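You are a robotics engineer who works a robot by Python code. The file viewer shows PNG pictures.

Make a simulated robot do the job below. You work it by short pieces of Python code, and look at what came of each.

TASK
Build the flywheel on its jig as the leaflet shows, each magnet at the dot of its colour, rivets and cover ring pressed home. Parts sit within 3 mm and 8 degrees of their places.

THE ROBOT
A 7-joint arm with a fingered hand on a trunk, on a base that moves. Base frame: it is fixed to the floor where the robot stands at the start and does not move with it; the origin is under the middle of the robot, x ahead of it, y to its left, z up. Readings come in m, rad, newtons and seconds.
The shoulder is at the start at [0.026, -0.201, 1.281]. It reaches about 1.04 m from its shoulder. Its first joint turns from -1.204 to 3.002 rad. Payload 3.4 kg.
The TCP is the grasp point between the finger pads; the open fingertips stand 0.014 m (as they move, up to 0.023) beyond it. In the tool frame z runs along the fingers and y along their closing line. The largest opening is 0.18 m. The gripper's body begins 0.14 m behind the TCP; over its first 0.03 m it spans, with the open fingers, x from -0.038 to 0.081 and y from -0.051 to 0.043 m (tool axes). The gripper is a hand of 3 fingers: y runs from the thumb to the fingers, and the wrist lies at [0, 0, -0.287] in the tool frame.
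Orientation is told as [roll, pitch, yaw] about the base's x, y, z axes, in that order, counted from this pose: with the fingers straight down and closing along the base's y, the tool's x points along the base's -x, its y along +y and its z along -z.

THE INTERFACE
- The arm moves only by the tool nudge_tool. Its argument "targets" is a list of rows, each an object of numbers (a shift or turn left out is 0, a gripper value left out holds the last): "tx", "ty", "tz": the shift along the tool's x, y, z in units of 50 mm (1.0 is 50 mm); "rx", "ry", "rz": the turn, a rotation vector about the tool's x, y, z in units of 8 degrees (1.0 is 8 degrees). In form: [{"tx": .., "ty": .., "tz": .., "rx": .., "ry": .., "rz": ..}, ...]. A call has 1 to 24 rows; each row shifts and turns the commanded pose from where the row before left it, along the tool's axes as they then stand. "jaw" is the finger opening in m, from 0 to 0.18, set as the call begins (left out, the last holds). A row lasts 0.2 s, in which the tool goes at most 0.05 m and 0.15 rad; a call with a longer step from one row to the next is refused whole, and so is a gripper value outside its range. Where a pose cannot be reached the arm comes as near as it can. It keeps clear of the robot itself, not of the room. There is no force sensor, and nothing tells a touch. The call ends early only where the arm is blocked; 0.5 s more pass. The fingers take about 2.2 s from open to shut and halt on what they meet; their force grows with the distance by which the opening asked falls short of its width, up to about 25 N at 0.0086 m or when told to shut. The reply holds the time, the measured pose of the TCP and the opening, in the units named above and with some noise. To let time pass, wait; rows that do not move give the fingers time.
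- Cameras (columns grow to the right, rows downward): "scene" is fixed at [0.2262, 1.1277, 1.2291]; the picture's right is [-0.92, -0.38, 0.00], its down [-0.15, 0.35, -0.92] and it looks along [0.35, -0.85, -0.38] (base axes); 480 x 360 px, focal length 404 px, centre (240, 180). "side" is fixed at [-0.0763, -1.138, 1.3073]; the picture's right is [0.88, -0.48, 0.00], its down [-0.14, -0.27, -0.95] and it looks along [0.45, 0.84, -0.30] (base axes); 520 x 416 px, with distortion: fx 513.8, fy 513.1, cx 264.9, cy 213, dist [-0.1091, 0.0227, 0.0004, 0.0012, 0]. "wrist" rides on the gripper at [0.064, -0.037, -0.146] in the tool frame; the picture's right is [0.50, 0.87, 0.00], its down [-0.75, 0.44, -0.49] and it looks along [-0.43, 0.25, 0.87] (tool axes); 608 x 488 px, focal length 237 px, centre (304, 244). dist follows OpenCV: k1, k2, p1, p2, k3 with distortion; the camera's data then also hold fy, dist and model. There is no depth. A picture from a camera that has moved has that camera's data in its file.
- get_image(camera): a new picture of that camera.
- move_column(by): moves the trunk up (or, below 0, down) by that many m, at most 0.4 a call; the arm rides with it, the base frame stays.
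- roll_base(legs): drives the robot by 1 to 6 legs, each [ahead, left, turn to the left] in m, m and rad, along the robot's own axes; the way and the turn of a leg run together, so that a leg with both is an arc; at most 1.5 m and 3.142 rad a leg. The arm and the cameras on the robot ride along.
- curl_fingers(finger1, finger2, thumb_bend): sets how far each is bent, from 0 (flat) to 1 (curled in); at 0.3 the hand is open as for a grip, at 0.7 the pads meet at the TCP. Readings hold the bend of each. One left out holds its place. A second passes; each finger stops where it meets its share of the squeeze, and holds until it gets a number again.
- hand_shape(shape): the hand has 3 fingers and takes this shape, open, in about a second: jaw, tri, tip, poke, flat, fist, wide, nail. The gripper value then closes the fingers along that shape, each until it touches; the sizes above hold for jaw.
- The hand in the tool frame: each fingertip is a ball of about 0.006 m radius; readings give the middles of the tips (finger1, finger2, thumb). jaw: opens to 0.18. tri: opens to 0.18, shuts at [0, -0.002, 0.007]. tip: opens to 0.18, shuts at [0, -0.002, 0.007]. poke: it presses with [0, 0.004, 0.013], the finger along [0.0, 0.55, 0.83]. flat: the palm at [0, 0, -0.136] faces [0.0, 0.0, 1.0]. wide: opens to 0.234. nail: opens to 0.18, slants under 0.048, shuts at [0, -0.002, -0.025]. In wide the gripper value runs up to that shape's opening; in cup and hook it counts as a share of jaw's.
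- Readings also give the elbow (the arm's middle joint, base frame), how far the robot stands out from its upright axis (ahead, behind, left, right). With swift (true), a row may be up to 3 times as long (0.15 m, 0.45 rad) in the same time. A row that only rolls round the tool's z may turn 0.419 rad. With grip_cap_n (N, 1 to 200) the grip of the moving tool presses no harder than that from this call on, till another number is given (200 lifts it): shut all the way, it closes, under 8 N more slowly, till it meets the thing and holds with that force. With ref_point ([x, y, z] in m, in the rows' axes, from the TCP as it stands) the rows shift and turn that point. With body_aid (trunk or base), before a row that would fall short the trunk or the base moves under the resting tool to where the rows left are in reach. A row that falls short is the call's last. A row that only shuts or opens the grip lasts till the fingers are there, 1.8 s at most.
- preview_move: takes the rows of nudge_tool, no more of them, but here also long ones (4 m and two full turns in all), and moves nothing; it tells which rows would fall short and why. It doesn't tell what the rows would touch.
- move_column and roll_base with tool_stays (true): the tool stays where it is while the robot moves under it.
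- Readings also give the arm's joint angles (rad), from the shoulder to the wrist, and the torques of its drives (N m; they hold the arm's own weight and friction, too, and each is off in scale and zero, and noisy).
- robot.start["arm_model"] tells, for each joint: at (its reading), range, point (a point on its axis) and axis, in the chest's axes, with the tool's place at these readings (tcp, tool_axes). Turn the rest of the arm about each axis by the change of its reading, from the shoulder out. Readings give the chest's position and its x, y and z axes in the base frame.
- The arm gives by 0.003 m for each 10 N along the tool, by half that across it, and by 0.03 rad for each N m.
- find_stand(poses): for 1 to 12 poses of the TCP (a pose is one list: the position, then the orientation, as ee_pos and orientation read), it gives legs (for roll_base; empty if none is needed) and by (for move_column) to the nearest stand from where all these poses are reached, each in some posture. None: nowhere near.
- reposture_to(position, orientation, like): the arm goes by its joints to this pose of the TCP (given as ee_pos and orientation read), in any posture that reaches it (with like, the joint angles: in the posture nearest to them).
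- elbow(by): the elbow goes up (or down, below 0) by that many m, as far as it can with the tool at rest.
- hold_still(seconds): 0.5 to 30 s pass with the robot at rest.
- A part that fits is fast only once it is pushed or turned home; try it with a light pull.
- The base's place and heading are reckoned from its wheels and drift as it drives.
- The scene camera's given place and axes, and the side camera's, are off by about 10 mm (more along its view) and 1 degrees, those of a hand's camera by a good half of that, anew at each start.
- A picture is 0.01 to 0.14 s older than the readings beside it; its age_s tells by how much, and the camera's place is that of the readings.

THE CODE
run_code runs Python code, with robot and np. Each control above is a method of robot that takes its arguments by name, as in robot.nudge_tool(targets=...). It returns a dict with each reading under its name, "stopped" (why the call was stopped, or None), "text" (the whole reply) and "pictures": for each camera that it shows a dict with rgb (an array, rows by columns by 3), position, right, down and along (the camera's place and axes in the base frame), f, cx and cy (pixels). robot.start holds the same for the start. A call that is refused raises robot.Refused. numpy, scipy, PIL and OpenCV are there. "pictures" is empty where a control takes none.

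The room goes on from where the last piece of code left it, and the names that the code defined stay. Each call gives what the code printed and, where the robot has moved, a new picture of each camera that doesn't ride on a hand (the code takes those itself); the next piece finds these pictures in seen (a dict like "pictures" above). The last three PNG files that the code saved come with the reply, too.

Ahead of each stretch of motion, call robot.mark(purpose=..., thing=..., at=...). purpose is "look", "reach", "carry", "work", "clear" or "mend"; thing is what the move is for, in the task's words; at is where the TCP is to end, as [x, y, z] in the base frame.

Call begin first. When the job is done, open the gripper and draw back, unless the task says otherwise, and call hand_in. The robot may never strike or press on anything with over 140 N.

Request:
begin()

```text
The code runs in /workdir/runs/start0.
clock: 0.0
ee_pos: [0.3644, -0.3074, 1.1]
orientation: [0.003, 0.001, -0.003]
gripper_width: 0.1801
shape: jaw
bend: [0.3, 0.3, 0.3]
fingertips: [[0.0834, 0.0481, 0.0067], [-0.0836, 0.0481, 0.0063], [-0.0002, -0.0955, 0.0065]]
joint angles: [-0.29, 2.002, 0.391, 2.112, -1.194, 1.408, 2.234]
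joint torques: [10.44, 13.15, 8.48, -1.45, 0.86, 0.03, -0.04]
elbow: [0.1045, -0.5444, 1.4338]
trunk travel left (down, up): [-0.387, 0.155]
robot x, y, heading: [0.0001, -0.001, -0.005]
stands out: [0.457, 0.255, 0.235, 0.638]
chest position: [0.007, -0.0064, 1.2815]
chest axes: [[0.9998, 0.0001, -0.0208], [0.0, 1.0, 0.0054], [0.0208, -0.0054, 0.9998]]
at 0 s; pictures: scene, side
```

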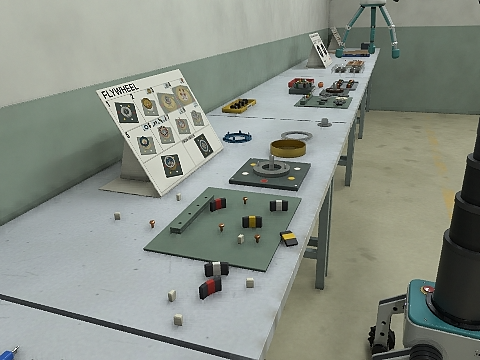

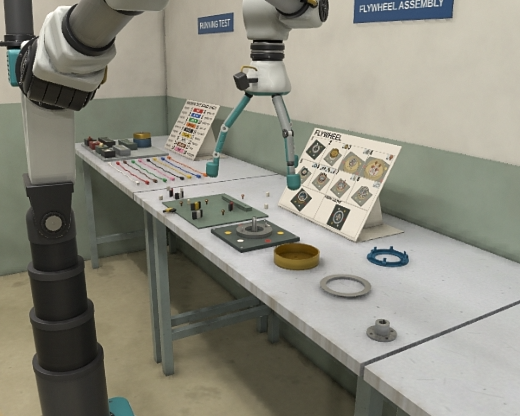

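```python
from PIL import Image
import cv2, json
print({k:(v if k not in('pictures','text') else None) for k,v in robot.start.items()})
def save(p,name,scale=2,crop=None):
    im=p['rgb'] if isinstance(p,dict) else p
    im=np.asarray(im).astype(np.uint8)
    if crop: im=im[crop[1]:crop[3],crop[0]:crop[2]]
    im=cv2.resize(im,None,fx=scale,fy=scale,interpolation=cv2.INTER_CUBIC)
    Image.fromarray(im).save(name)
r=robot.get_image(camera='wrist')
print(r['text'])
w0=r['pictures']['wrist']
print({k:v for k,v in w0.items() if k!='rgb'})
save(w0,'w0.png',2)
s0=robot.start['pictures']['scene']; d0=robot.start['pictures']['side']
print({k:v for k,v in s0.items() if k!='rgb'});print({k:v for k,v in d0.items() if k!='rgb'})
save(s0,'s0.png',4,(80,50,360,340))
save(d0,'d0.png',4,(140,110,430,360))
```

```text
{'stopped': None, 'text': None, 'clock': 0.0, 'ee_pos': [0.3644, -0.3074, 1.1], 'orientation': [0.003, 0.001, -0.003], 'gripper_width': 0.1801, 'shape': 'jaw', 'bend': [0.3, 0.3, 0.3], 'fingertips': [[0.0834, 0.0481, 0.0067], [-0.0836, 0.0481, 0.0063], [-0.0002, -0.0955, 0.0065]], 'joint angles': [-0.29, 2.002, 0.391, 2.112, -1.194, 1.408, 2.234], 'joint torques': [10.44, 13.15, 8.48, -1.45, 0.86, 0.03, -0.04], 'elbow': [0.1045, -0.5444, 1.4338], 'trunk travel left (down, up)': [-0.387, 0.155], 'robot x, y, heading': [0.0001, -0.001, -0.005], 'stands out': [0.457, 0.255, 0.235, 0.638], 'chest position': [0.007, -0.0064, 1.2815], 'chest axes': [[0.9998, 0.0001, -0.0208], [0.0, 1.0, 0.0054], [0.0208, -0.0054, 0.9998]], 'pictures': None, 'arm_model': {'at': [-0.29007, 2.00224, 0.39113, 2.11255, -1.19398, 1.40813, 2.23367], 'range': [[-1.15192, 2.96706], [-0.40143, 2.56563], [-2.56563, 2.56563], [0.03491, 2.51327], [-2.86234, 2.86234], [-2.00713, 2.00713], [-3.00197, 3.00197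]], 'point': [[0.0177, -0.1192, 0.0012], [0.0177, -0.1941, 0.0016], [0.0314, -0.2987, 0.0484], [0.095, -0.5377, 0.1599], [0.2036, -0.4913, 0.1551], [0.3519, -0.293, 0.1173], [0.3531, -0.2935, 0.0624]], 'axis': [[-0.0001, -1.0, 0.0054], [-0.9587, 0.0016, 0.2843], [0.1188, -0.9062, 0.4058], [-0.1267, 0.3915, 0.9114], [0.7825, 0.6041, -0.1507], [-0.6135, 0.7895, -0.0207], [0.0217, -0.0093, -0.9997]], 'slides': [False, False, False, False, False, False, False], 'tcp': [0.3581, -0.2957, -0.1698], 'tool_axes': [[-0.9998, 0.0021, -0.0218], [0.0023, 1.0, -0.0093], [0.0217, -0.0093, -0.9997]]}}
taken
{'position': array([ 0.3009, -0.3445,  1.2445]), 'right': array([-0.498 ,  0.8672,  0.0026]), 'down': array([0.7555, 0.4324, 0.4921]), 'along': array([ 0.4256,  0.247 , -0.8706]), 'f': 237.4, 'cx': 304.0, 'cy': 244.0, 'age_s': 0.039}
{'position': array([0.2262, 1.1277, 1.2291]), 'right': array([-0.9242, -0.382 ,  0.    ]), 'down': array([-0.1466,  0.3547, -0.9234]), 'along': array([ 0.3528, -0.8534, -0.3838]), 'f': 403.6, 'cx': 240.0, 'cy': 180.0, 'age_s': 0.033}
{'position': array([-0.0763, -1.138 ,  1.3073]), 'right': array([ 0.8793, -0.4763,  0.    ]), 'down': array([-0.1449, -0.2675, -0.9526]), 'along': array([ 0.4537,  0.8376, -0.3042]), 'f': 513.8, 'cx': 264.9, 'cy': 213.0, 'fy': 513.1, 'dist': array([-0.1091,  0.0227,  0.0004,  0.0012,  0.    ]), 'model': 'radial', 'age_s': 0.033}
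at 0 s; pictures: w0.png, s0.png, d0.png
```

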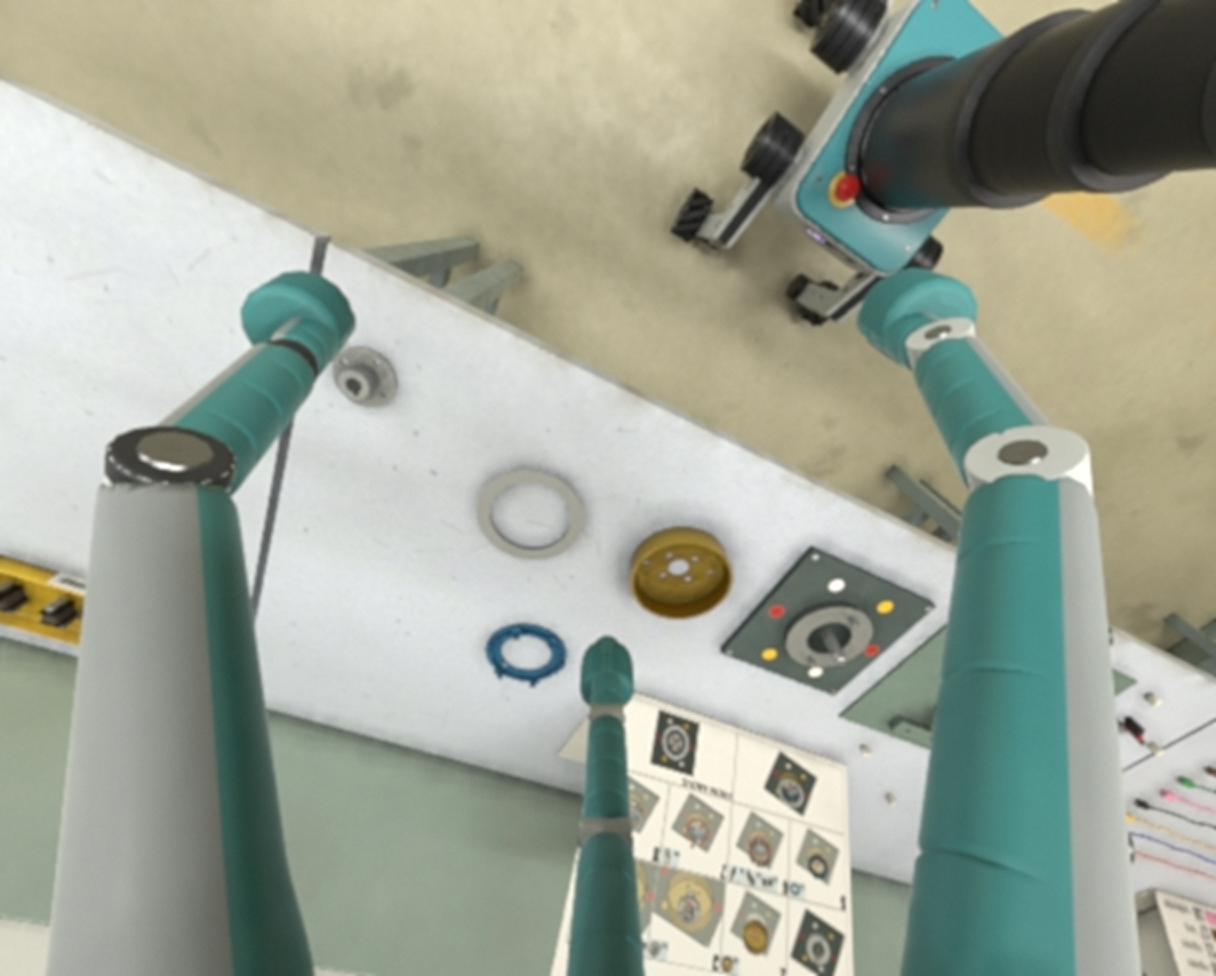

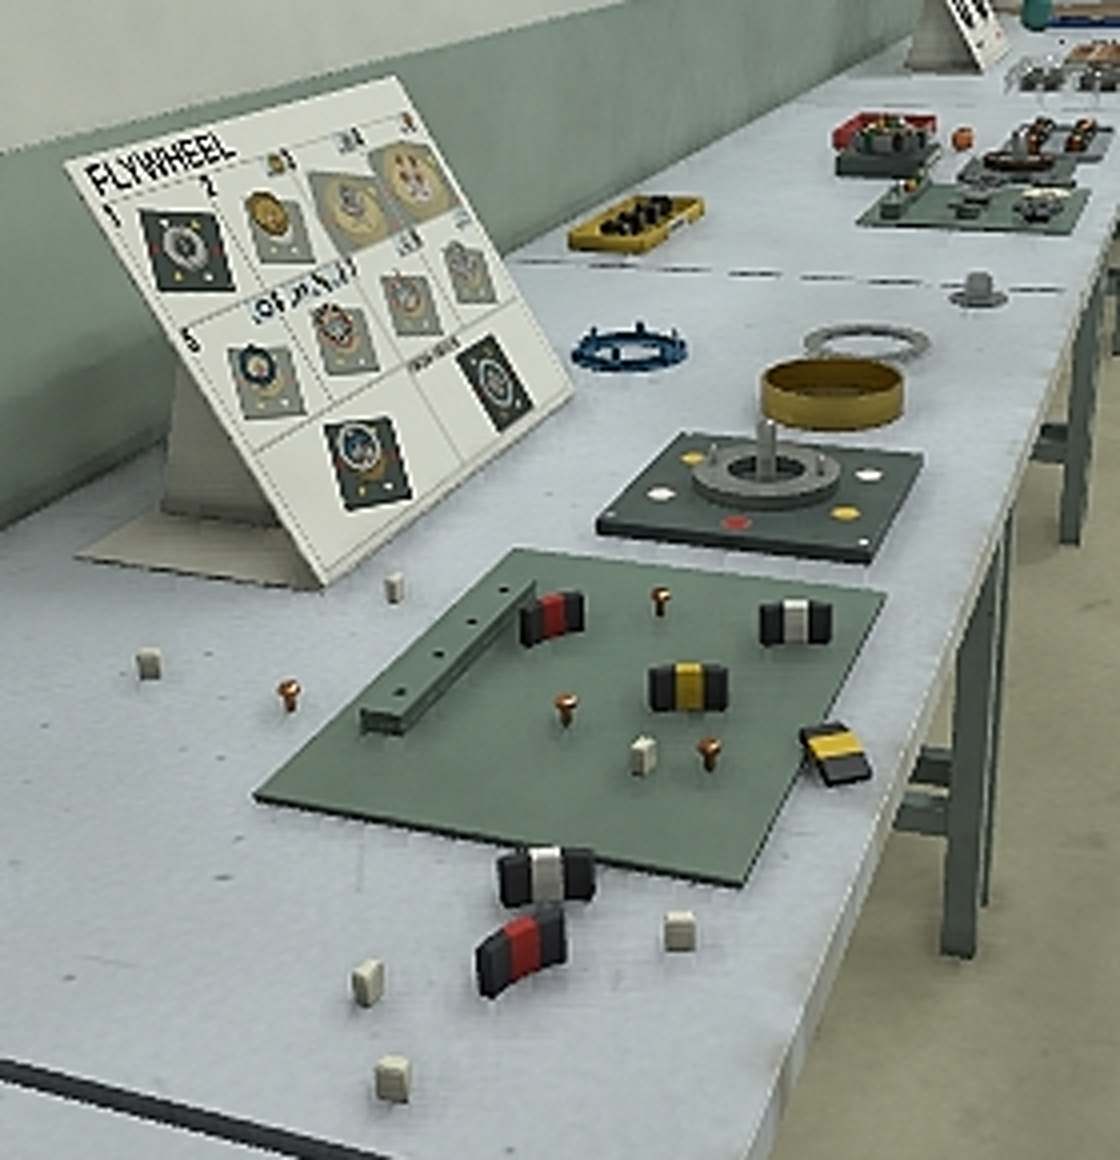

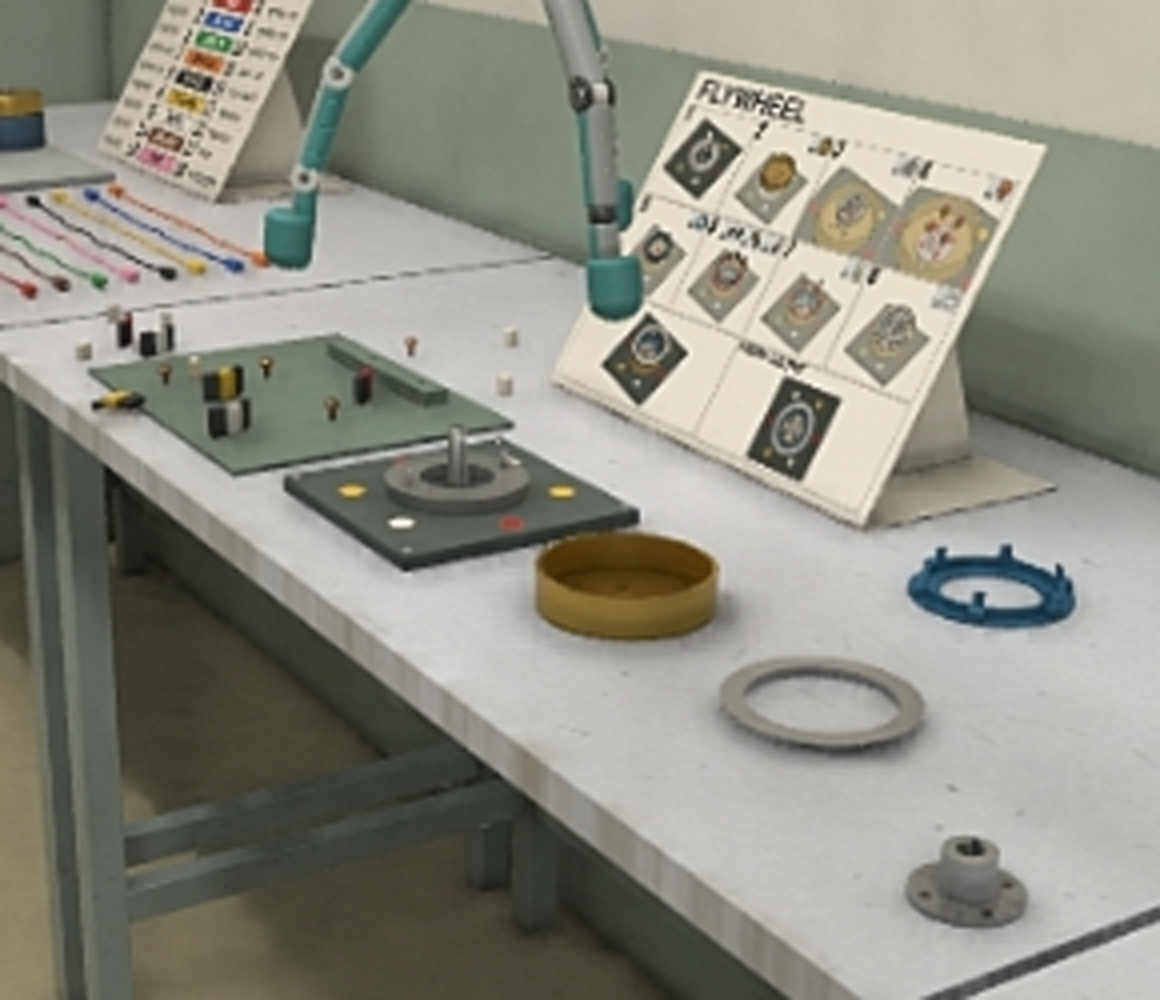

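```python
from scipy.spatial.transform import Rotation as Rot
from scipy.optimize import least_squares
def camR(c): return np.array([c['right'],c['down'],c['along']]).T
def ray(c,u,v):
    fy=c.get('fy',c['f'])
    if 'dist' in c and c['dist'] is not None:
        K=np.array([[c['f'],0,c['cx']],[0,fy,c['cy']],[0,0,1.]])
        x,y=cv2.undistortPoints(np.array([[[u,v]]],float),K,np.array(c['dist']))[0,0]
    else: x,y=(u-c['cx'])/c['f'],(v-c['cy'])/fy
    d=camR(c)@np.array([x,y,1.]); return np.array(c['position']),d/np.linalg.norm(d)
def proj(c,P):
    P=np.atleast_2d(P); q=(P-c['position'])@camR(c)
    x=q[:,0]/q[:,2]; y=q[:,1]/q[:,2]
    if 'dist' in c and c['dist'] is not None:
        k1,k2,p1,p2,k3=c['dist']; r2=x*x+y*y; s=1+k1*r2+k2*r2**2+k3*r2**3
        x,y=x*s+2*p1*x*y+p2*(r2+2*x*x), y*s+p1*(r2+2*y*y)+2*p2*x*y
    return np.stack([c['cx']+c['f']*x,c['cy']+c.get('fy',c['f'])*y],1)
def tri(obs):
    A=np.zeros((3,3));b=np.zeros(3);rs=[]
    for c,u,v in obs:
        o,d=ray(c,u,v);M=np.eye(3)-np.outer(d,d);A+=M;b+=M@o;rs.append((o,M))
    P=np.linalg.solve(A,b)
    return P,[round(float(np.linalg.norm(M@(P-o))),4) for o,M in rs]
def onz(c,u,v,z):
    o,d=ray(c,u,v);return o+d*(z-o[2])/d[2]
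np.set_printoptions(precision=4,suppress=True,linewidth=160)
S=lambda x,y:(s0,x/4+80,y/4+50)
D=lambda x,y:(d0,x/4+140,y/4+110)
W=lambda x,y:(w0,x/2,y/2)
pts={'post':[S(766,423),D(457,428),W(841,658)],
'dotY near':[S(846,514),D(351,491),W(885,607)],
'dotW near':[S(869,475),D(401,523),W(837,585)],
'dotY far':[S(694,458),D(562,492),W(769,654)],
'hubtop':[S(980,274),D(970,848),W(353,384)],
'ring':[S(868,341),D(823,702),W(531,513)],
'blue':[S(630,353),D(992,593),W(526,652)],
'cuptop':[S(833,376),D(627,565),W(682,578)],
'leafTL':[S(66,160),D(699,72)],'leafTR':[S(396,76),D(1047,146)],'leafBL':[S(322,585),D(553,380),W(848,766)],'leafBR':[S(575,392),D(866,525)],
'matcorner':[S(742,884),D(91,371)],'matc2':[S(886,595),D(235,474)],'matc3':[S(514,549),D(514,425),W(840,715)],'matc4':[S(255,797),D(337,335)],
'magW':[S(796,622),D(229,418)],'magY':[S(689,686),D(222,383)],'magR':[S(552,618),D(364,385)],'magYlying':[S(836,752),D(118,400)],
'magW2':[S(546,876),D(157,340)],'magR2':[S(522,950),D(125,330)]}
for k,v in pts.items(): print(k,*tri(v))
```

```text
post [0.5548 0.1066 0.8566] [0.0024, 0.0099, 0.0089]
dotY near [0.4872 0.1404 0.8118] [0.0038, 0.0107, 0.0098]
dotW near [0.4908 0.0659 0.812 ] [0.0039, 0.0112, 0.0098]
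dotY far [0.6226 0.0729 0.8093] [0.0038, 0.0112, 0.0104]
hubtop [ 0.5253 -0.4873  0.8239] [0.0084, 0.0083, 0.0084]
ring [ 0.5865 -0.2868  0.8022] [0.007, 0.0106, 0.0098]
blue [ 0.7903 -0.1982  0.7954] [0.0059, 0.0107, 0.0111]
cuptop [ 0.5669 -0.1045  0.8254] [0.0049, 0.0109, 0.0095]
leafTL [0.9254 0.3467 1.0515] [0.0033, 0.0033]
leafTR [ 0.9404 -0.0707  1.0524] [0.0026, 0.0026]
leafBL [0.7689 0.3494 0.7998] [0.0031, 0.0147, 0.0146]
leafBR [ 0.7871 -0.0814  0.7959] [0.0004, 0.0004]
matcorner [0.4223 0.54   0.7954] [0.0043, 0.0043]
matc2 [0.435  0.2218 0.7982] [0.0015, 0.0015]
matc3 [0.6807 0.2535 0.7993] [0.0026, 0.0122, 0.0117]
matc4 [0.6701 0.5605 0.7915] [0.0012, 0.0012]
magW [0.4661 0.3101 0.8129] [0.0005, 0.0005]
magY [0.4967 0.405  0.8118] [0.0005, 0.0005]
magR [0.6029 0.3529 0.8089] [0.0001, 0.0001]
magYlying [0.4104 0.4247 0.803 ] [0.0029, 0.0029]
magW2 [0.4998 0.5808 0.804 ] [0.0023, 0.0023]
magR2 [0.4866 0.6315 0.8031] [0.0021, 0.0021]
at 0 s; pictures: none, as the robot has not moved
```

```python
pts={'sp1':[S(393,587),D(504,383)],'sp2':[S(149,663),D(511,338)],'sp3':[S(642,755),D(195,366)],'sp4':[S(680,930),D(84,350)],'sp5':[S(368,982),D(167,320)],'sp6':[S(393,1078),D(113,313)],
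'rv1':[S(660,594),D(332,403)],'rv2':[S(566,701),D(266,362)],'rv3':[S(709,746),D(165,369)],'rv4':[S(289,688),D(410,341)]}
for k,v in pts.items(): print(k,*tri(v))
for nm,(u,v) in {'leg1':(945,955),'leg2':(1070,545)}.items(): print(nm,onz(*S(u,v),0))
print('legs',onz(s0,320,288,0),onz(s0,348,186,0),onz(d0,168,374,0))
print('table edge',onz(*W(0,82),0.79),onz(*W(640,397),0.79),onz(*W(950,545),0.79))
print('wheels',onz(*W(690,215),0.05),onz(*W(810,300),0.05),onz(*W(770,145),0.07))
P=[];A=[]
for i in range(8):
    r=robot.get_image(camera='wrist');c=r['pictures']['wrist'];P.append(c['position']);A.append(np.r_[c['along'],c['right']])
print(r.keys());print(np.std(P,0),np.std(A,0),np.mean(P,0))
print({k:v for k,v in r.items() if k not in('pictures',)})
```

```text
sp1 [0.7241 0.3319 0.7987] [0.0001, 0.0001]
sp2 [0.806  0.4685 0.7941] [0.0002, 0.0002]
sp3 [0.497  0.4734 0.8078] [0.002, 0.002]
sp4 [0.4327 0.5899 0.8009] [0.0035, 0.0035]
sp5 [0.5401 0.6675 0.7969] [0.0022, 0.0022]
sp6 [0.5013 0.7136 0.7979] [0.0026, 0.0026]
rv1 [0.553  0.3061 0.8135] [0.0003, 0.0003]
rv2 [0.5519 0.4445 0.8117] [0.0011, 0.0011]
rv3 [0.4657 0.4608 0.813 ] [0.0018, 0.0018]
rv4 [0.7052 0.4755 0.8026] [0.0003, 0.0003]
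leg1 [ 0.4957 -0.4849  0.    ]
leg2 [ 0.5484 -1.8043  0.    ]
legs [ 0.4802 -0.4975  0.    ] [ 0.5456 -1.8106  0.    ] [0.4381 0.6774 0.    ]
table edge [ 0.4474 -0.7774  0.79  ] [ 0.4174 -0.2396  0.79  ] [0.3894 0.1739 0.79  ]
wheels [ 0.2027 -0.191   0.05  ] [0.205  0.1546 0.05  ] [ 0.0228 -0.1235  0.07  ]
dict_keys(['stopped', 'text', 'taken', 'pictures'])
[0. 0. 0.] [0. 0. 0. 0. 0. 0.] [ 0.3009 -0.3445  1.2445]
{'stopped': None, 'text': 'taken', 'taken': ''}
at 0 s; pictures: none, as the robot has not moved
```

```python
AM=robot.start['arm_model']
q0=np.array(AM['at']);QR=np.array(AM['range']);AP=np.array(AM['point']);AX=np.array(AM['axis']);AX/=np.linalg.norm(AX,axis=1)[:,None]
T0p=np.array(AM['tcp']);T0R=np.array(AM['tool_axes']).T
R0=np.diag([-1.,1,-1])
def rpy2R(o): return Rot.from_euler('xyz',o).as_matrix()@R0
def R2rpy(R): return Rot.from_matrix(R@R0).as_euler('xyz')
def Ry(deg): return rpy2R([0,0,np.radians(deg)])
def rodr(a,t):
    K=np.array([[0,-a[2],a[1]],[a[2],0,-a[0]],[-a[1],a[0],0]]);return np.eye(3)+np.sin(t)*K+(1-np.cos(t))*K@K
def fk(q):
    R=np.eye(3);t=np.zeros(3);ps=[];ax=[]
    for i in range(7):
        ps.append(R@AP[i]+t);ax.append(R@AX[i])
        Ri=rodr(AX[i],q[i]-q0[i]);t=t+R@(AP[i]-Ri@AP[i]);R=R@Ri
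    return R@T0p+t,R@T0R,np.array(ps),np.array(ax)
def ik(p,R,q,it=60):
    q=q.copy();mid=QR.mean(1);half=(QR[:,1]-QR[:,0])/2
    for k in range(it):
        pp,RR,ps,ax=fk(q);e=np.r_[p-pp,Rot.from_matrix(R@RR.T).as_rotvec()*0.3]
        J=np.vstack([np.cross(ax,pp-ps).T,ax.T*0.3]);Jp=J.T@np.linalg.inv(J@J.T+1e-4*np.eye(6))
        g=-((q-mid)/half)**5*0.2*(k<it-10)
        dq=Jp@e+(np.eye(7)-Jp@J)@g;dq*=min(1,0.3/(np.abs(dq).max()+1e-9));q=np.clip(q+dq,QR[:,0],QR[:,1])
    return q,np.linalg.norm(e),np.minimum(q-QR[:,0],QR[:,1]-q).min()
items={'jig':(0.555,0.107),'hub':(0.525,-0.487),'blue':(0.79,-0.198),'rv4':(0.705,0.475),'sp2':(0.806,0.468),'sp6':(0.501,0.714),'sp5':(0.54,0.667),'magYl':(0.41,0.425),'magW':(0.466,0.31)}
def ev(bx,by,h,cz,yaws=(120,180,240)):
    Rb=Rot.from_euler('z',h,degrees=True).as_matrix();c=np.array([bx,by,cz])+Rb@[0.01,-0.012,0]
    for k,(x,y) in items.items():
        out=[]
        for z in (0.80,0.93):
          for yw in yaws:
            q,e,m=ik(Rb.T@(np.array([x,y,z])-c),Rb.T@Ry(yw),np.r_[q0[:6],0.])
            out.append('%.0f/%.2f'%(e*1000,m))
        print(k,out,q.round(2))
for st in [(0.12,0.25,40,1.2),(0.15,0.27,25,1.2)]:
    print(st);ev(*st)
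print(robot.find_stand(poses=[[x,y,0.8,0,0,2.5] for x,y in items.values()])['text'])
```

```text
(0.12, 0.25, 40, 1.2)
jig ['0/0.22', '0/0.21', '0/0.21', '0/0.11', '0/0.11', '0/0.11'] [-0.78  1.19  1.    2.36 -1.63  1.89 -1.45]
hub ['0/0.10', '0/0.07', '127/0.00', '1/0.00', '2/0.00', '136/0.00'] [-1.15  0.75  1.85  0.99 -2.02  1.87 -3.  ]
blue ['0/0.38', '0/0.38', '0/0.35', '0/0.11', '0/0.11', '0/0.13'] [-0.85  1.18  1.31  1.26 -1.95  1.88 -2.64]
rv4 ['57/0.00', '57/0.00', '57/0.00', '0/0.01', '0/0.01', '0/0.01'] [-1.03  2.56  0.69  1.43 -0.99  1.13 -1.4 ]
sp2 ['106/0.00', '106/0.00', '107/0.00', '12/0.00', '12/0.00', '10/0.00'] [-1.14  2.57  0.66  1.09 -0.89  1.22 -1.69]
sp6 ['340/0.00', '339/0.00', '339/0.00', '282/0.00', '281/0.00', '281/0.00'] [-1.15  2.57  1.12  1.31 -1.14  1.25 -0.89]
sp5 ['280/0.00', '280/0.00', '280/0.00', '216/0.00', '216/0.00', '216/0.00'] [-1.15  2.57  1.09  1.34 -1.15  1.25 -0.97]
magYl ['91/0.00', '91/0.00', '91/0.00', '16/0.00', '15/0.00', '15/0.00'] [-1.04  2.57  1.03  2.18 -1.31  1.12 -0.46]
magW ['0/0.09', '0/0.09', '0/0.09', '0/0.14', '0/0.14', '0/0.14'] [-0.71  2.31  0.61  2.37 -1.32  1.03 -0.72]
(0.15, 0.27, 25, 1.2)
jig ['0/0.25', '0/0.25', '0/0.25', '0/0.19', '0/0.19', '0/0.19'] [-0.07  1.92 -0.07  2.32 -1.4   1.23 -1.46]
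hub ['0/0.24', '0/0.21', '102/0.00', '0/0.08', '0/0.09', '106/0.00'] [-1.15  0.98  1.68  1.06 -1.94  1.83 -3.  ]
blue ['0/0.72', '0/0.74', '0/0.41', '0/0.30', '0/0.30', '0/0.30'] [-0.43  1.47  0.6   1.23 -1.71  1.7  -2.58]
rv4 ['187/0.00', '187/0.00', '187/0.00', '112/0.00', '112/0.00', '112/0.00'] [-1.15  2.57  1.02  1.38 -1.14  1.25 -1.36]
sp2 ['229/0.00', '229/0.00', '229/0.00', '158/0.00', '158/0.00', '158/0.00'] [-1.15  2.57  0.91  1.07 -1.01  1.27 -1.65]
sp6 ['447/0.00', '447/0.00', '447/0.00', '394/0.00', '394/0.00', '394/0.00'] [-1.15  2.57  1.22  1.45 -1.19  1.22 -0.79]
sp5 ['391/0.00', '391/0.00', '391/0.00', '335/0.00', '335/0.00', '335/0.00'] [-1.15  2.57  1.19  1.45 -1.19  1.23 -0.89]
magYl ['190/0.00', '190/0.00', '190/0.00', '106/0.00', '106/0.00', '106/0.00'] [-1.15  2.57  1.26  2.15 -1.36  1.23 -0.47]
magW ['41/0.00', '41/0.00', '41/0.00', '0/0.04', '0/0.04', '0/0.04'] [-0.88  2.53  0.86  2.32 -1.3   1.02 -0.75]
legs: [[0.225, 0.3, 0.0], [0.0, 0.0, 0.262]]
by: -0.1
at 0 s; pictures: scene, side
```

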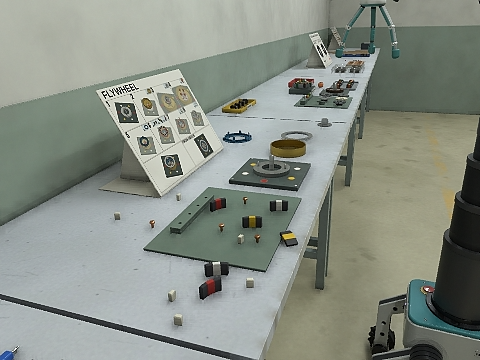

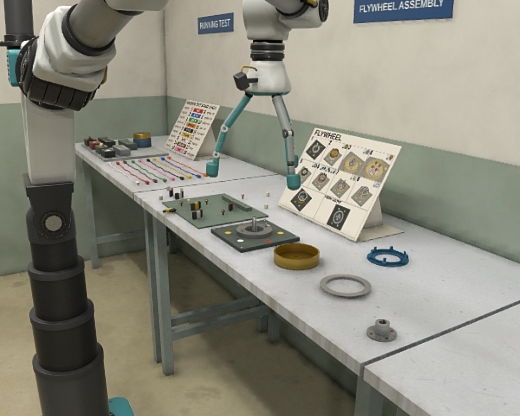

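```python
seeds=[np.r_[q0[:6],0.],np.array([1.2,0.9,-1.2,1.5,-1.0,1.4,0]),np.array([0.6,1.2,-0.8,1.8,-1.2,1.4,0]),np.array([1.4,0.3,-1.4,1.2,-1.4,1.4,0])]
def ev(bx,by,h,cz,yw=180):
    Rb=Rot.from_euler('z',h,degrees=True).as_matrix();c=np.array([bx,by,cz])+Rb@[0.01,-0.012,0]
    for k,(x,y) in items.items():
        out=[]
        for z in (0.80,0.92):
            best=None
            for s in seeds:
                q,e,m=ik(Rb.T@(np.array([x,y,z])-c),Rb.T@Ry(yw-40 if y<-0.1 else yw),s)
                m=np.minimum(q-QR[:,0],QR[:,1]-q)[:6].min()
                sc=m-e*100
                if best is None or sc>best[0]:best=(sc,q,e,m)
            out.append('%.0f/%.2f'%(best[2]*1000,best[3]));qq=best[1]
        print(k,out,qq.round(2),'elbow',(Rb@fk(qq)[2][3]+c).round(2))
for st in [(0.12,0.25,40,1.25),(0.18,0.30,25,1.25),(0.15,0.30,35,1.28)]:
    print(st);ev(*st)
```

```text
(0.12, 0.25, 40, 1.25)
jig ['0/0.28', '0/0.17'] [ 0.81  1.9  -1.11  2.35 -1.59  1.21 -0.37] elbow [ 0.47 -0.22  1.33]
hub ['0/0.21', '0/0.19'] [ 1.23  2.38 -1.99  1.04 -0.98  1.18 -1.69] elbow [ 0.27 -0.27  1.33]
blue ['0/0.78', '0/0.64'] [ 0.89  1.93 -1.4   1.25 -1.18  1.2  -0.9 ] elbow [ 0.45 -0.22  1.32]
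rv4 ['0/0.68', '0/0.55'] [ 1.56  0.75 -1.68  1.4  -1.55  1.46 -0.22] elbow [0.66 0.12 1.25]
sp2 ['0/0.68', '0/0.53'] [ 1.54  0.69 -1.65  1.04 -1.53  1.47 -0.53] elbow [0.66 0.14 1.24]
sp6 ['0/0.42', '0/0.46'] [ 1.56  0.06 -1.69  1.02 -1.51  1.46  0.08] elbow [0.56 0.36 1.24]
sp5 ['0/0.58', '0/0.57'] [ 1.58  0.21 -1.72  1.16 -1.5   1.44  0.07] elbow [0.6  0.32 1.25]
magYl ['0/0.45', '0/0.35'] [ 1.62  0.62 -1.76  2.16 -1.62  1.41  0.67] elbow [0.65 0.17 1.26]
magW ['0/0.26', '0/0.16'] [-0.87  2.37  0.59  2.36 -1.5   0.92  0.44] elbow [0.62 0.07 1.42]
(0.18, 0.3, 25, 1.25)
jig ['0/0.23', '0/0.12'] [ 0.44  1.75 -0.69  2.4  -1.63  1.29 -0.4 ] elbow [ 0.46 -0.22  1.31]
hub ['0/0.44', '0/0.42'] [ 1.02  2.14 -1.89  1.01 -0.84  1.13 -1.79] elbow [ 0.29 -0.25  1.34]
blue ['0/0.95', '0/0.76'] [ 0.31  1.81 -0.79  1.29 -1.19  1.2  -0.92] elbow [ 0.45 -0.22  1.33]
rv4 ['0/0.68', '0/0.58'] [ 1.59  0.53 -1.72  1.49 -1.54  1.43 -0.17] elbow [0.68 0.12 1.26]
sp2 ['0/0.68', '0/0.55'] [ 1.57  0.49 -1.69  1.16 -1.52  1.45 -0.47] elbow [0.68 0.14 1.25]
sp6 ['0/0.21', '0/0.23'] [ 1.58 -0.17 -1.71  1.12 -1.5   1.44  0.16] elbow [0.59 0.37 1.25]
sp5 ['0/0.36', '0/0.38'] [ 1.59 -0.02 -1.72  1.26 -1.5   1.43  0.14] elbow [0.62 0.32 1.26]
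magYl ['0/0.39', '0/0.29'] [ 1.67  0.34 -1.79  2.23 -1.61  1.36  0.75] elbow [0.67 0.19 1.28]
magW ['0/0.20', '0/0.09'] [ 1.59  0.81 -1.75  2.43 -1.68  1.45  0.49] elbow [0.66 0.02 1.25]
(0.15, 0.3, 35, 1.28)
jig ['0/0.29', '0/0.14'] [ 0.43  1.99 -0.96  2.37 -1.63  0.96 -0.43] elbow [ 0.47 -0.17  1.41]
hub ['0/0.29', '0/0.29'] [ 1.43  2.27 -1.99  0.84 -1.14  1.26 -1.79] elbow [ 0.29 -0.24  1.3 ]
blue ['0/0.86', '0/0.70'] [ 0.87  1.87 -1.43  1.21 -1.17  1.15 -0.99] elbow [ 0.46 -0.2   1.34]
rv4 ['0/0.71', '0/0.58'] [ 1.51  0.75 -1.67  1.53 -1.61  1.42 -0.18] elbow [0.68 0.12 1.26]
sp2 ['0/0.72', '0/0.58'] [ 1.49  0.71 -1.65  1.2  -1.57  1.43 -0.47] elbow [0.68 0.14 1.26]
sp6 ['0/0.42', '0/0.46'] [ 1.53  0.06 -1.71  1.21 -1.56  1.42  0.19] elbow [0.6  0.38 1.26]
sp5 ['0/0.58', '0/0.61'] [ 1.54  0.21 -1.73  1.33 -1.55  1.4   0.17] elbow [0.63 0.33 1.27]
magYl ['0/0.37', '0/0.24'] [ 1.56  0.57 -1.79  2.27 -1.72  1.4   0.75] elbow [0.67 0.19 1.27]
magW ['0/0.20', '0/0.07'] [-0.96  2.41  0.6   2.45 -1.67  0.89  0.57] elbow [0.64 0.1  1.43]
at 0 s; pictures: none, as the robot has not moved
```

```python
th=np.radians(40);M=np.array([[np.sin(th),-(1-np.cos(th))],[1-np.cos(th),np.sin(th)]])/th
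a,l=np.linalg.solve(M,[0.10,0.25])
robot.mark(purpose='look',thing='leaflet',at=[0.576,0.249,1.1])
r=robot.roll_base(legs=[[float(a),float(l),float(th)]])
print(r['text'])
LOG=[]
def snap(n=4,cam='wrist'):
    ims=[]
    for i in range(n):
        c=robot.get_image(camera=cam)['pictures'][cam];ims.append(c['rgb'].astype(np.float32))
    c=dict(c);c['rgb']=np.mean(ims,0);c['sd']=float(np.std(ims,0).mean());return c
w1=snap();print(w1['sd'],{k:v for k,v in w1.items() if k!='rgb'})
save(w1,'w1.png',2)
```

```text
clock: 2.9
ee_pos: [0.5735, 0.2457, 1.0999]
orientation: [0.001, 0.001, 0.693]
gripper_width: 0.1801
shape: jaw
bend: [0.3, 0.3, 0.3]
fingertips: [[0.0834, 0.0481, 0.0067], [-0.0836, 0.0481, 0.0063], [-0.0002, -0.0955, 0.0065]]
joint angles: [-0.291, 2.004, 0.391, 2.112, -1.192, 1.407, 2.234]
joint torques: [9.94, 13.42, 8.77, -1.01, 0.91, 0.06, -0.04]
elbow: [0.5244, -0.1018, 1.4356]
trunk travel left (down, up): [-0.387, 0.155]
robot x, y, heading: [0.0957, 0.2476, 0.695]
stands out: [0.457, 0.271, 0.258, 0.638]
chest position: [0.106, 0.2488, 1.2799]
chest axes: [[0.7691, 0.6388, -0.0208], [-0.6388, 0.7693, 0.0053], [0.0194, 0.0092, 0.9998]]
3.459885835647583 {'position': array([0.5474, 0.1792, 1.2441]), 'right': array([-0.9375,  0.3481,  0.0016]), 'down': array([0.3042, 0.8167, 0.4904]), 'along': array([ 0.1694,  0.4603, -0.8715]), 'f': 237.4, 'cx': 304.0, 'cy': 244.0, 'age_s': 0.04, 'sd': 3.459885835647583}
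at 3 s; pictures: scene, side, w1.png
```

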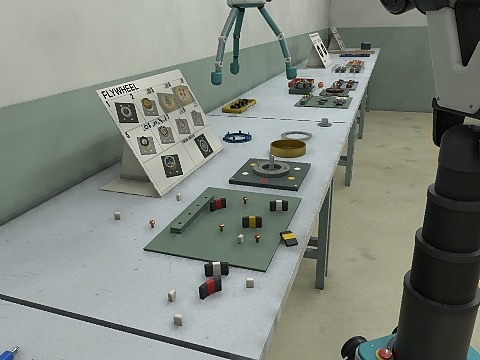

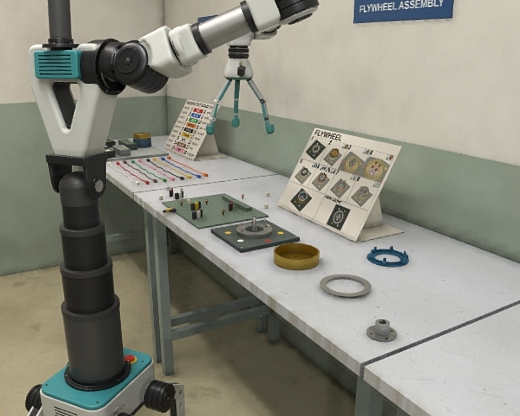

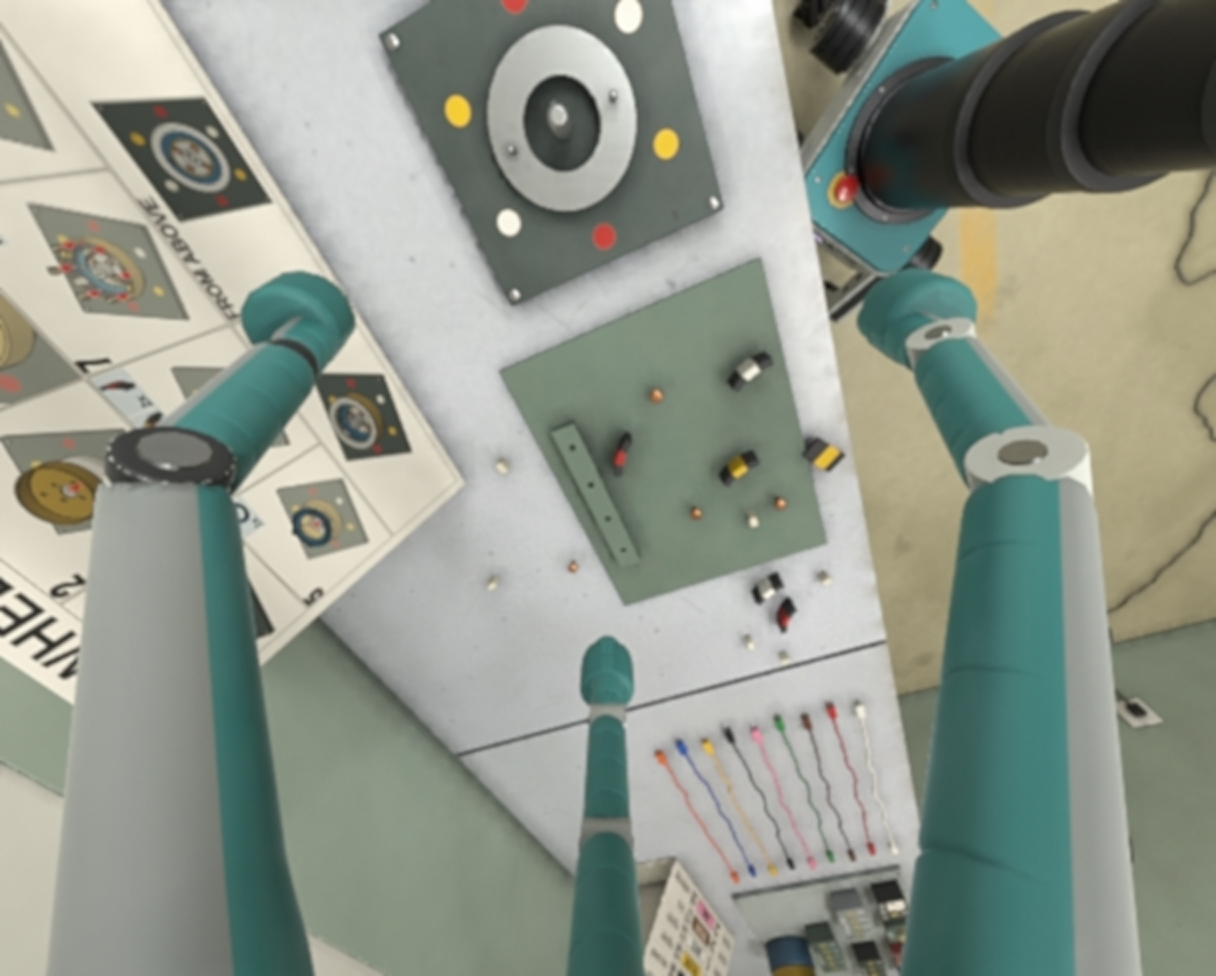

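```python
ST={'r':r}
CAMP=np.array([0.064,-0.037,-0.146])
def chest():
    r=ST['r'];return np.array(r['chest position']),np.array(r['chest axes']).T
def ikb(p,R,q=None):
    c,Rc=chest()
    if q is None:q=np.array(ST['r']['joint angles'])
    return ik(Rc.T@(np.array(p)-c),Rc.T@R,np.array(q,float))
def fkb(q):
    c,Rc=chest();p,R,ps,ax=fk(q);return Rc@p+c,Rc@R,ps@Rc.T+c
def tilt(axis,deg,R): return Rot.from_rotvec(np.radians(deg)*np.array(axis,float)/np.linalg.norm(axis)).as_matrix()@R
RL=tilt([0,1,0],-62,Ry(150))
for camp in ([0.67,0.23,1.105],[0.67,0.05,1.105]):
    p=np.array(camp)-RL@CAMP
    q,e,m=ikb(p,RL,[1.4,1.2,-1.6,2.2,-2.3,1.4,0]);print(p,q.round(2),e,m,fkb(q)[2][3])
pA=np.array([0.67,0.23,1.105])-RL@CAMP
qA,_,_=ikb(pA,RL,[1.4,1.2,-1.6,2.2,-2.3,1.4,0])
qc=np.array(r['joint angles'])
nL=np.array([-0.86,-0.04,0.51]);cL=np.array([0.855,0.14,0.925])
tips=np.array(r['fingertips'])
for t in np.linspace(0,1,11):
    p,R,ps=fkb(qc+(qA-qc)*t);T=tips@R.T+p
    print(round(t,1),p.round(3),'leaflet clear',((T-cL)@nL).min().round(3),'zmin',T[:,2].min().round(3))
```

```text
[0.7642 0.23   0.9712] [ 1.37  1.34 -1.72  2.35 -2.86  1.61  0.8 ] 0.025888901511963713 0.0 [ 0.5675 -0.0971  1.2494]
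[0.7642 0.05   0.9712] [ 1.4   1.93 -1.83  2.43 -2.86  1.13  0.68] 0.07275625390319944 0.0 [ 0.4006 -0.2418  1.2918]
0.0 [0.567 0.249 1.101] leaflet clear 0.281 zmin 1.094
0.1 [0.603 0.2   1.075] leaflet clear 0.237 zmin 1.06
0.2 [0.629 0.159 1.047] leaflet clear 0.2 zmin 1.028
0.3 [0.648 0.128 1.017] leaflet clear 0.168 zmin 0.997
0.4 [0.663 0.111 0.989] leaflet clear 0.14 zmin 0.961
0.5 [0.676 0.106 0.963] leaflet clear 0.116 zmin 0.927
0.6 [0.69  0.114 0.943] leaflet clear 0.097 zmin 0.897
0.7 [0.704 0.132 0.932] leaflet clear 0.084 zmin 0.875
0.8 [0.72  0.158 0.93 ] leaflet clear 0.078 zmin 0.863
0.9 [0.737 0.19  0.939] leaflet clear 0.081 zmin 0.862
1.0 [0.752 0.225 0.959] leaflet clear 0.091 zmin 0.873
at 3 s; pictures: none, as the robot has not moved
```

```python
mask=np.zeros((488,608),np.uint8)
for poly in ([(240,270),(355,270),(355,350),(240,490),(315,976),(45,976),(100,430),(165,415)],[(855,270),(980,270),(1090,430),(1145,976),(900,976),(960,480),(855,330)],[(578,635),(635,635),(645,976),(565,976)]):
    cv2.fillPoly(mask,[(np.array(poly)/2).astype(np.int32)],1)
Rw=rpy2R(robot.start['orientation']); CAMR=Rw.T@camR(w0)
def camfrom(p,R):
    Rc=R@CAMR;return dict(position=p+R@CAMP,right=Rc[:,0],down=Rc[:,1],along=Rc[:,2],f=237.4,cx=304.,cy=244.)
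TL,TR,BL,BR=map(np.array,([0.925,0.347,1.052],[0.94,-0.071,1.052],[0.77,0.349,0.798],[0.787,-0.08,0.796]))
g=np.array([(a,b) for a in np.linspace(0.04,0.96,12) for b in np.linspace(0.05,0.88,8)])
G=BL+np.outer(g[:,0],BR-BL)+np.outer(g[:,1],TL-BL);eu=(BR-BL)/np.linalg.norm(BR-BL);evv=(TL-BL)/np.linalg.norm(TL-BL)
def res(p,R):
    c=camfrom(p,R);uv=proj(c,G);J=np.stack([proj(c,G+eu*.001)-uv,proj(c,G+evv*.001)-uv],2);s=np.linalg.svd(J)[1][:,1]
    ok=(uv[:,0]>2)&(uv[:,0]<605)&(uv[:,1]>2)&(uv[:,1]<485)&((G-c['position'])@c['along']>0)
    ok[ok]=mask[uv[ok,1].astype(int),uv[ok,0].astype(int)]==0
    return s*ok
print('now',res(np.array(r['ee_pos']),rpy2R(r['orientation'])).max())
out=[]
for yw in (30,60,90,120,150):
  for tl in (0,15,30,45):
    R=tilt([0,1,0],-tl,Ry(yw));best=None
    for x in np.arange(0.6,0.86,0.03):
      for z in np.arange(0.9,1.15,0.03):
        s=0;okc=True
        for y in (0.25,0.14,0.03):
            p=np.array([x,y,z]);T=np.vstack([tips,CAMP])@R.T+p
            if ((T-cL)@nL).min()<0.055 or T[:,2].min()<0.89: okc=False;break
            s=np.maximum(s,res(p,R))
        if okc:
            sc=np.minimum(s,1.6).mean()
            if best is None or sc>best[0]:best=(sc,x,z,(s>0).mean(),np.percentile(s,10))
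    q,e,m=ikb([best[1],0.14,best[2]],R,[1.2,1.2,-1.4,2.2,-1.6,1.4,0])
    print(yw,tl,np.round(best,2),q.round(2),round(e,3),round(m,2))
```

```text
now 0.864665138955506
30 0 [0.85 0.72 0.93 0.81 0.  ] [ 1.11  1.53 -1.24  1.72 -1.61  1.43  1.93] 0.0 0.58
30 15 [0.89 0.75 0.96 0.93 0.6 ] [ 1.08  1.6  -1.15  1.89 -1.81  1.34  2.06] 0.0 0.63
30 30 [0.97 0.78 0.99 0.99 0.73] [ 1.11  1.65 -1.15  2.03 -2.04  1.27  2.22] 0.0 0.48
30 45 [1.02 0.78 0.99 1.   0.79] [ 1.28  1.69 -1.4   2.24 -2.42  1.25  2.49] 0.0 0.28
60 0 [0.81 0.75 1.02 0.96 0.44] [ 1.37  1.49 -1.27  1.63 -1.58  1.66  1.35] 0.0 0.35
60 15 [0.89 0.72 0.96 0.9  0.24] [ 1.05  1.64 -1.13  1.98 -1.81  1.34  1.61] 0.0 0.53
60 30 [1.01 0.75 0.96 0.99 0.68] [ 1.04  1.67 -1.17  2.12 -2.11  1.23  1.8 ] 0.0 0.4
60 45 [1.   0.75 0.96 1.   0.74] [ 1.1   1.68 -1.34  2.31 -2.52  1.26  2.09] 0.0 0.2
90 0 [0.8  0.72 1.05 0.92 0.39] [ 1.37  1.53 -1.19  1.72 -1.56  1.73  0.89] 0.0 0.28
90 15 [0.87 0.72 0.99 0.9  0.21] [ 1.08  1.65 -1.08  1.99 -1.77  1.41  1.06] 0.0 0.52
90 30 [0.94 0.72 0.96 0.93 0.58] [ 1.    1.7  -1.15  2.21 -2.13  1.25  1.35] 0.0 0.3
90 45 [1.02 0.75 0.93 0.94 0.7 ] [ 0.97  1.64 -1.3   2.29 -2.59  1.23  1.64] 0.0 0.22
120 0 [0.7  0.75 1.05 0.91 0.3 ] [ 1.47  1.48 -1.29  1.62 -1.57  1.73  0.3 ] 0.0 0.28
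120 15 [0.75 0.75 1.02 0.93 0.37] [ 1.17  1.61 -1.08  1.89 -1.75  1.49  0.46] 0.0 0.52
120 30 [0.85 0.75 0.96 0.88 0.  ] [ 1.02  1.67 -1.15  2.12 -2.11  1.23  0.76] 0.0 0.4
120 45 [0.92 0.75 0.96 0.96 0.6 ] [ 0.98  1.68 -1.23  2.31 -2.51  1.25  1.06] 0.0 0.2
150 0 [0.59 0.78 1.02 0.88 0.  ] [ 1.46  1.44 -1.35  1.51 -1.59  1.66 -0.29] 0.0 0.35
150 15 [0.69 0.78 1.05 1.   0.29] [ 1.32  1.55 -1.14  1.78 -1.75  1.57 -0.14] 0.0 0.44
150 30 [0.76 0.78 1.02 1.   0.36] [ 1.14  1.66 -1.1   2.03 -1.99  1.33  0.08] 0.0 0.48
150 45 [0.86 0.75 0.99 1.   0.49] [ 1.02  1.71 -1.18  2.33 -2.43  1.28  0.48] 0.0 0.19
at 3 s; pictures: none, as the robot has not moved
```

```python
RL=tilt([0,1,0],-30,Ry(60));pA=np.array([0.745,0.22,0.965])
qA,e,m=ikb(pA,RL,[1.4,1.4,-1.5,2.1,-2.1,1.3,1.8]);print(qA,e,m)
clear=[]
for t in np.linspace(0,1,11):
    p,R,ps=fkb(qc+(qA-qc)*t);T=tips@R.T+p
    clear.append([((T-cL)@nL).min(),T[:,2].min()])
print(np.array(clear).T)
assert np.min(clear,0)[0]>0.05 and np.min(clear,0)[1]>0.88
robot.mark(purpose='look',thing='leaflet',at=pA.tolist())
r=robot.reposture_to(position=pA.tolist(),orientation=R2rpy(RL).tolist(),like=qA.tolist());ST['r']=r
print(r['text'])
w2=snap(8);save(w2,'w2.png',2)
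```

```text
[ 1.2871  1.4442 -1.3405  2.093  -2.1531  1.4192  1.9134] 1.3667248661476347e-16 0.4202538546721373
[[0.2807 0.253  0.2279 0.2043 0.1814 0.159  0.1373 0.1166 0.0976 0.081  0.0675]
 [1.0943 1.0776 1.0589 1.0379 1.0152 0.9919 0.9695 0.9494 0.9332 0.9221 0.9175]]
clock: 7.3
ee_pos: [0.7447, 0.2204, 0.9649]
orientation: [-0.46, -0.251, 1.111]
gripper_width: 0.1801
shape: jaw
bend: [0.3, 0.3, 0.3]
fingertips: [[0.0834, 0.0481, 0.0067], [-0.0836, 0.0481, 0.0063], [-0.0002, -0.0955, 0.0065]]
joint angles: [1.119, 1.431, -1.169, 2.107, -2.176, 1.445, 1.915]
joint torques: [11.05, 6.84, 9.86, 2.81, 0.41, 0.09, -0.01]
elbow: [0.5462, -0.1265, 1.2616]
trunk travel left (down, up): [-0.387, 0.155]
robot x, y, heading: [0.0959, 0.2474, 0.695]
stands out: [0.556, 0.271, 0.258, 0.66]
chest position: [0.1063, 0.2476, 1.2867]
chest axes: [[0.7692, 0.6388, -0.0189], [-0.6388, 0.7694, 0.0057], [0.0182, 0.0077, 0.9998]]
at 7 s; pictures: scene, side, w2.png
```

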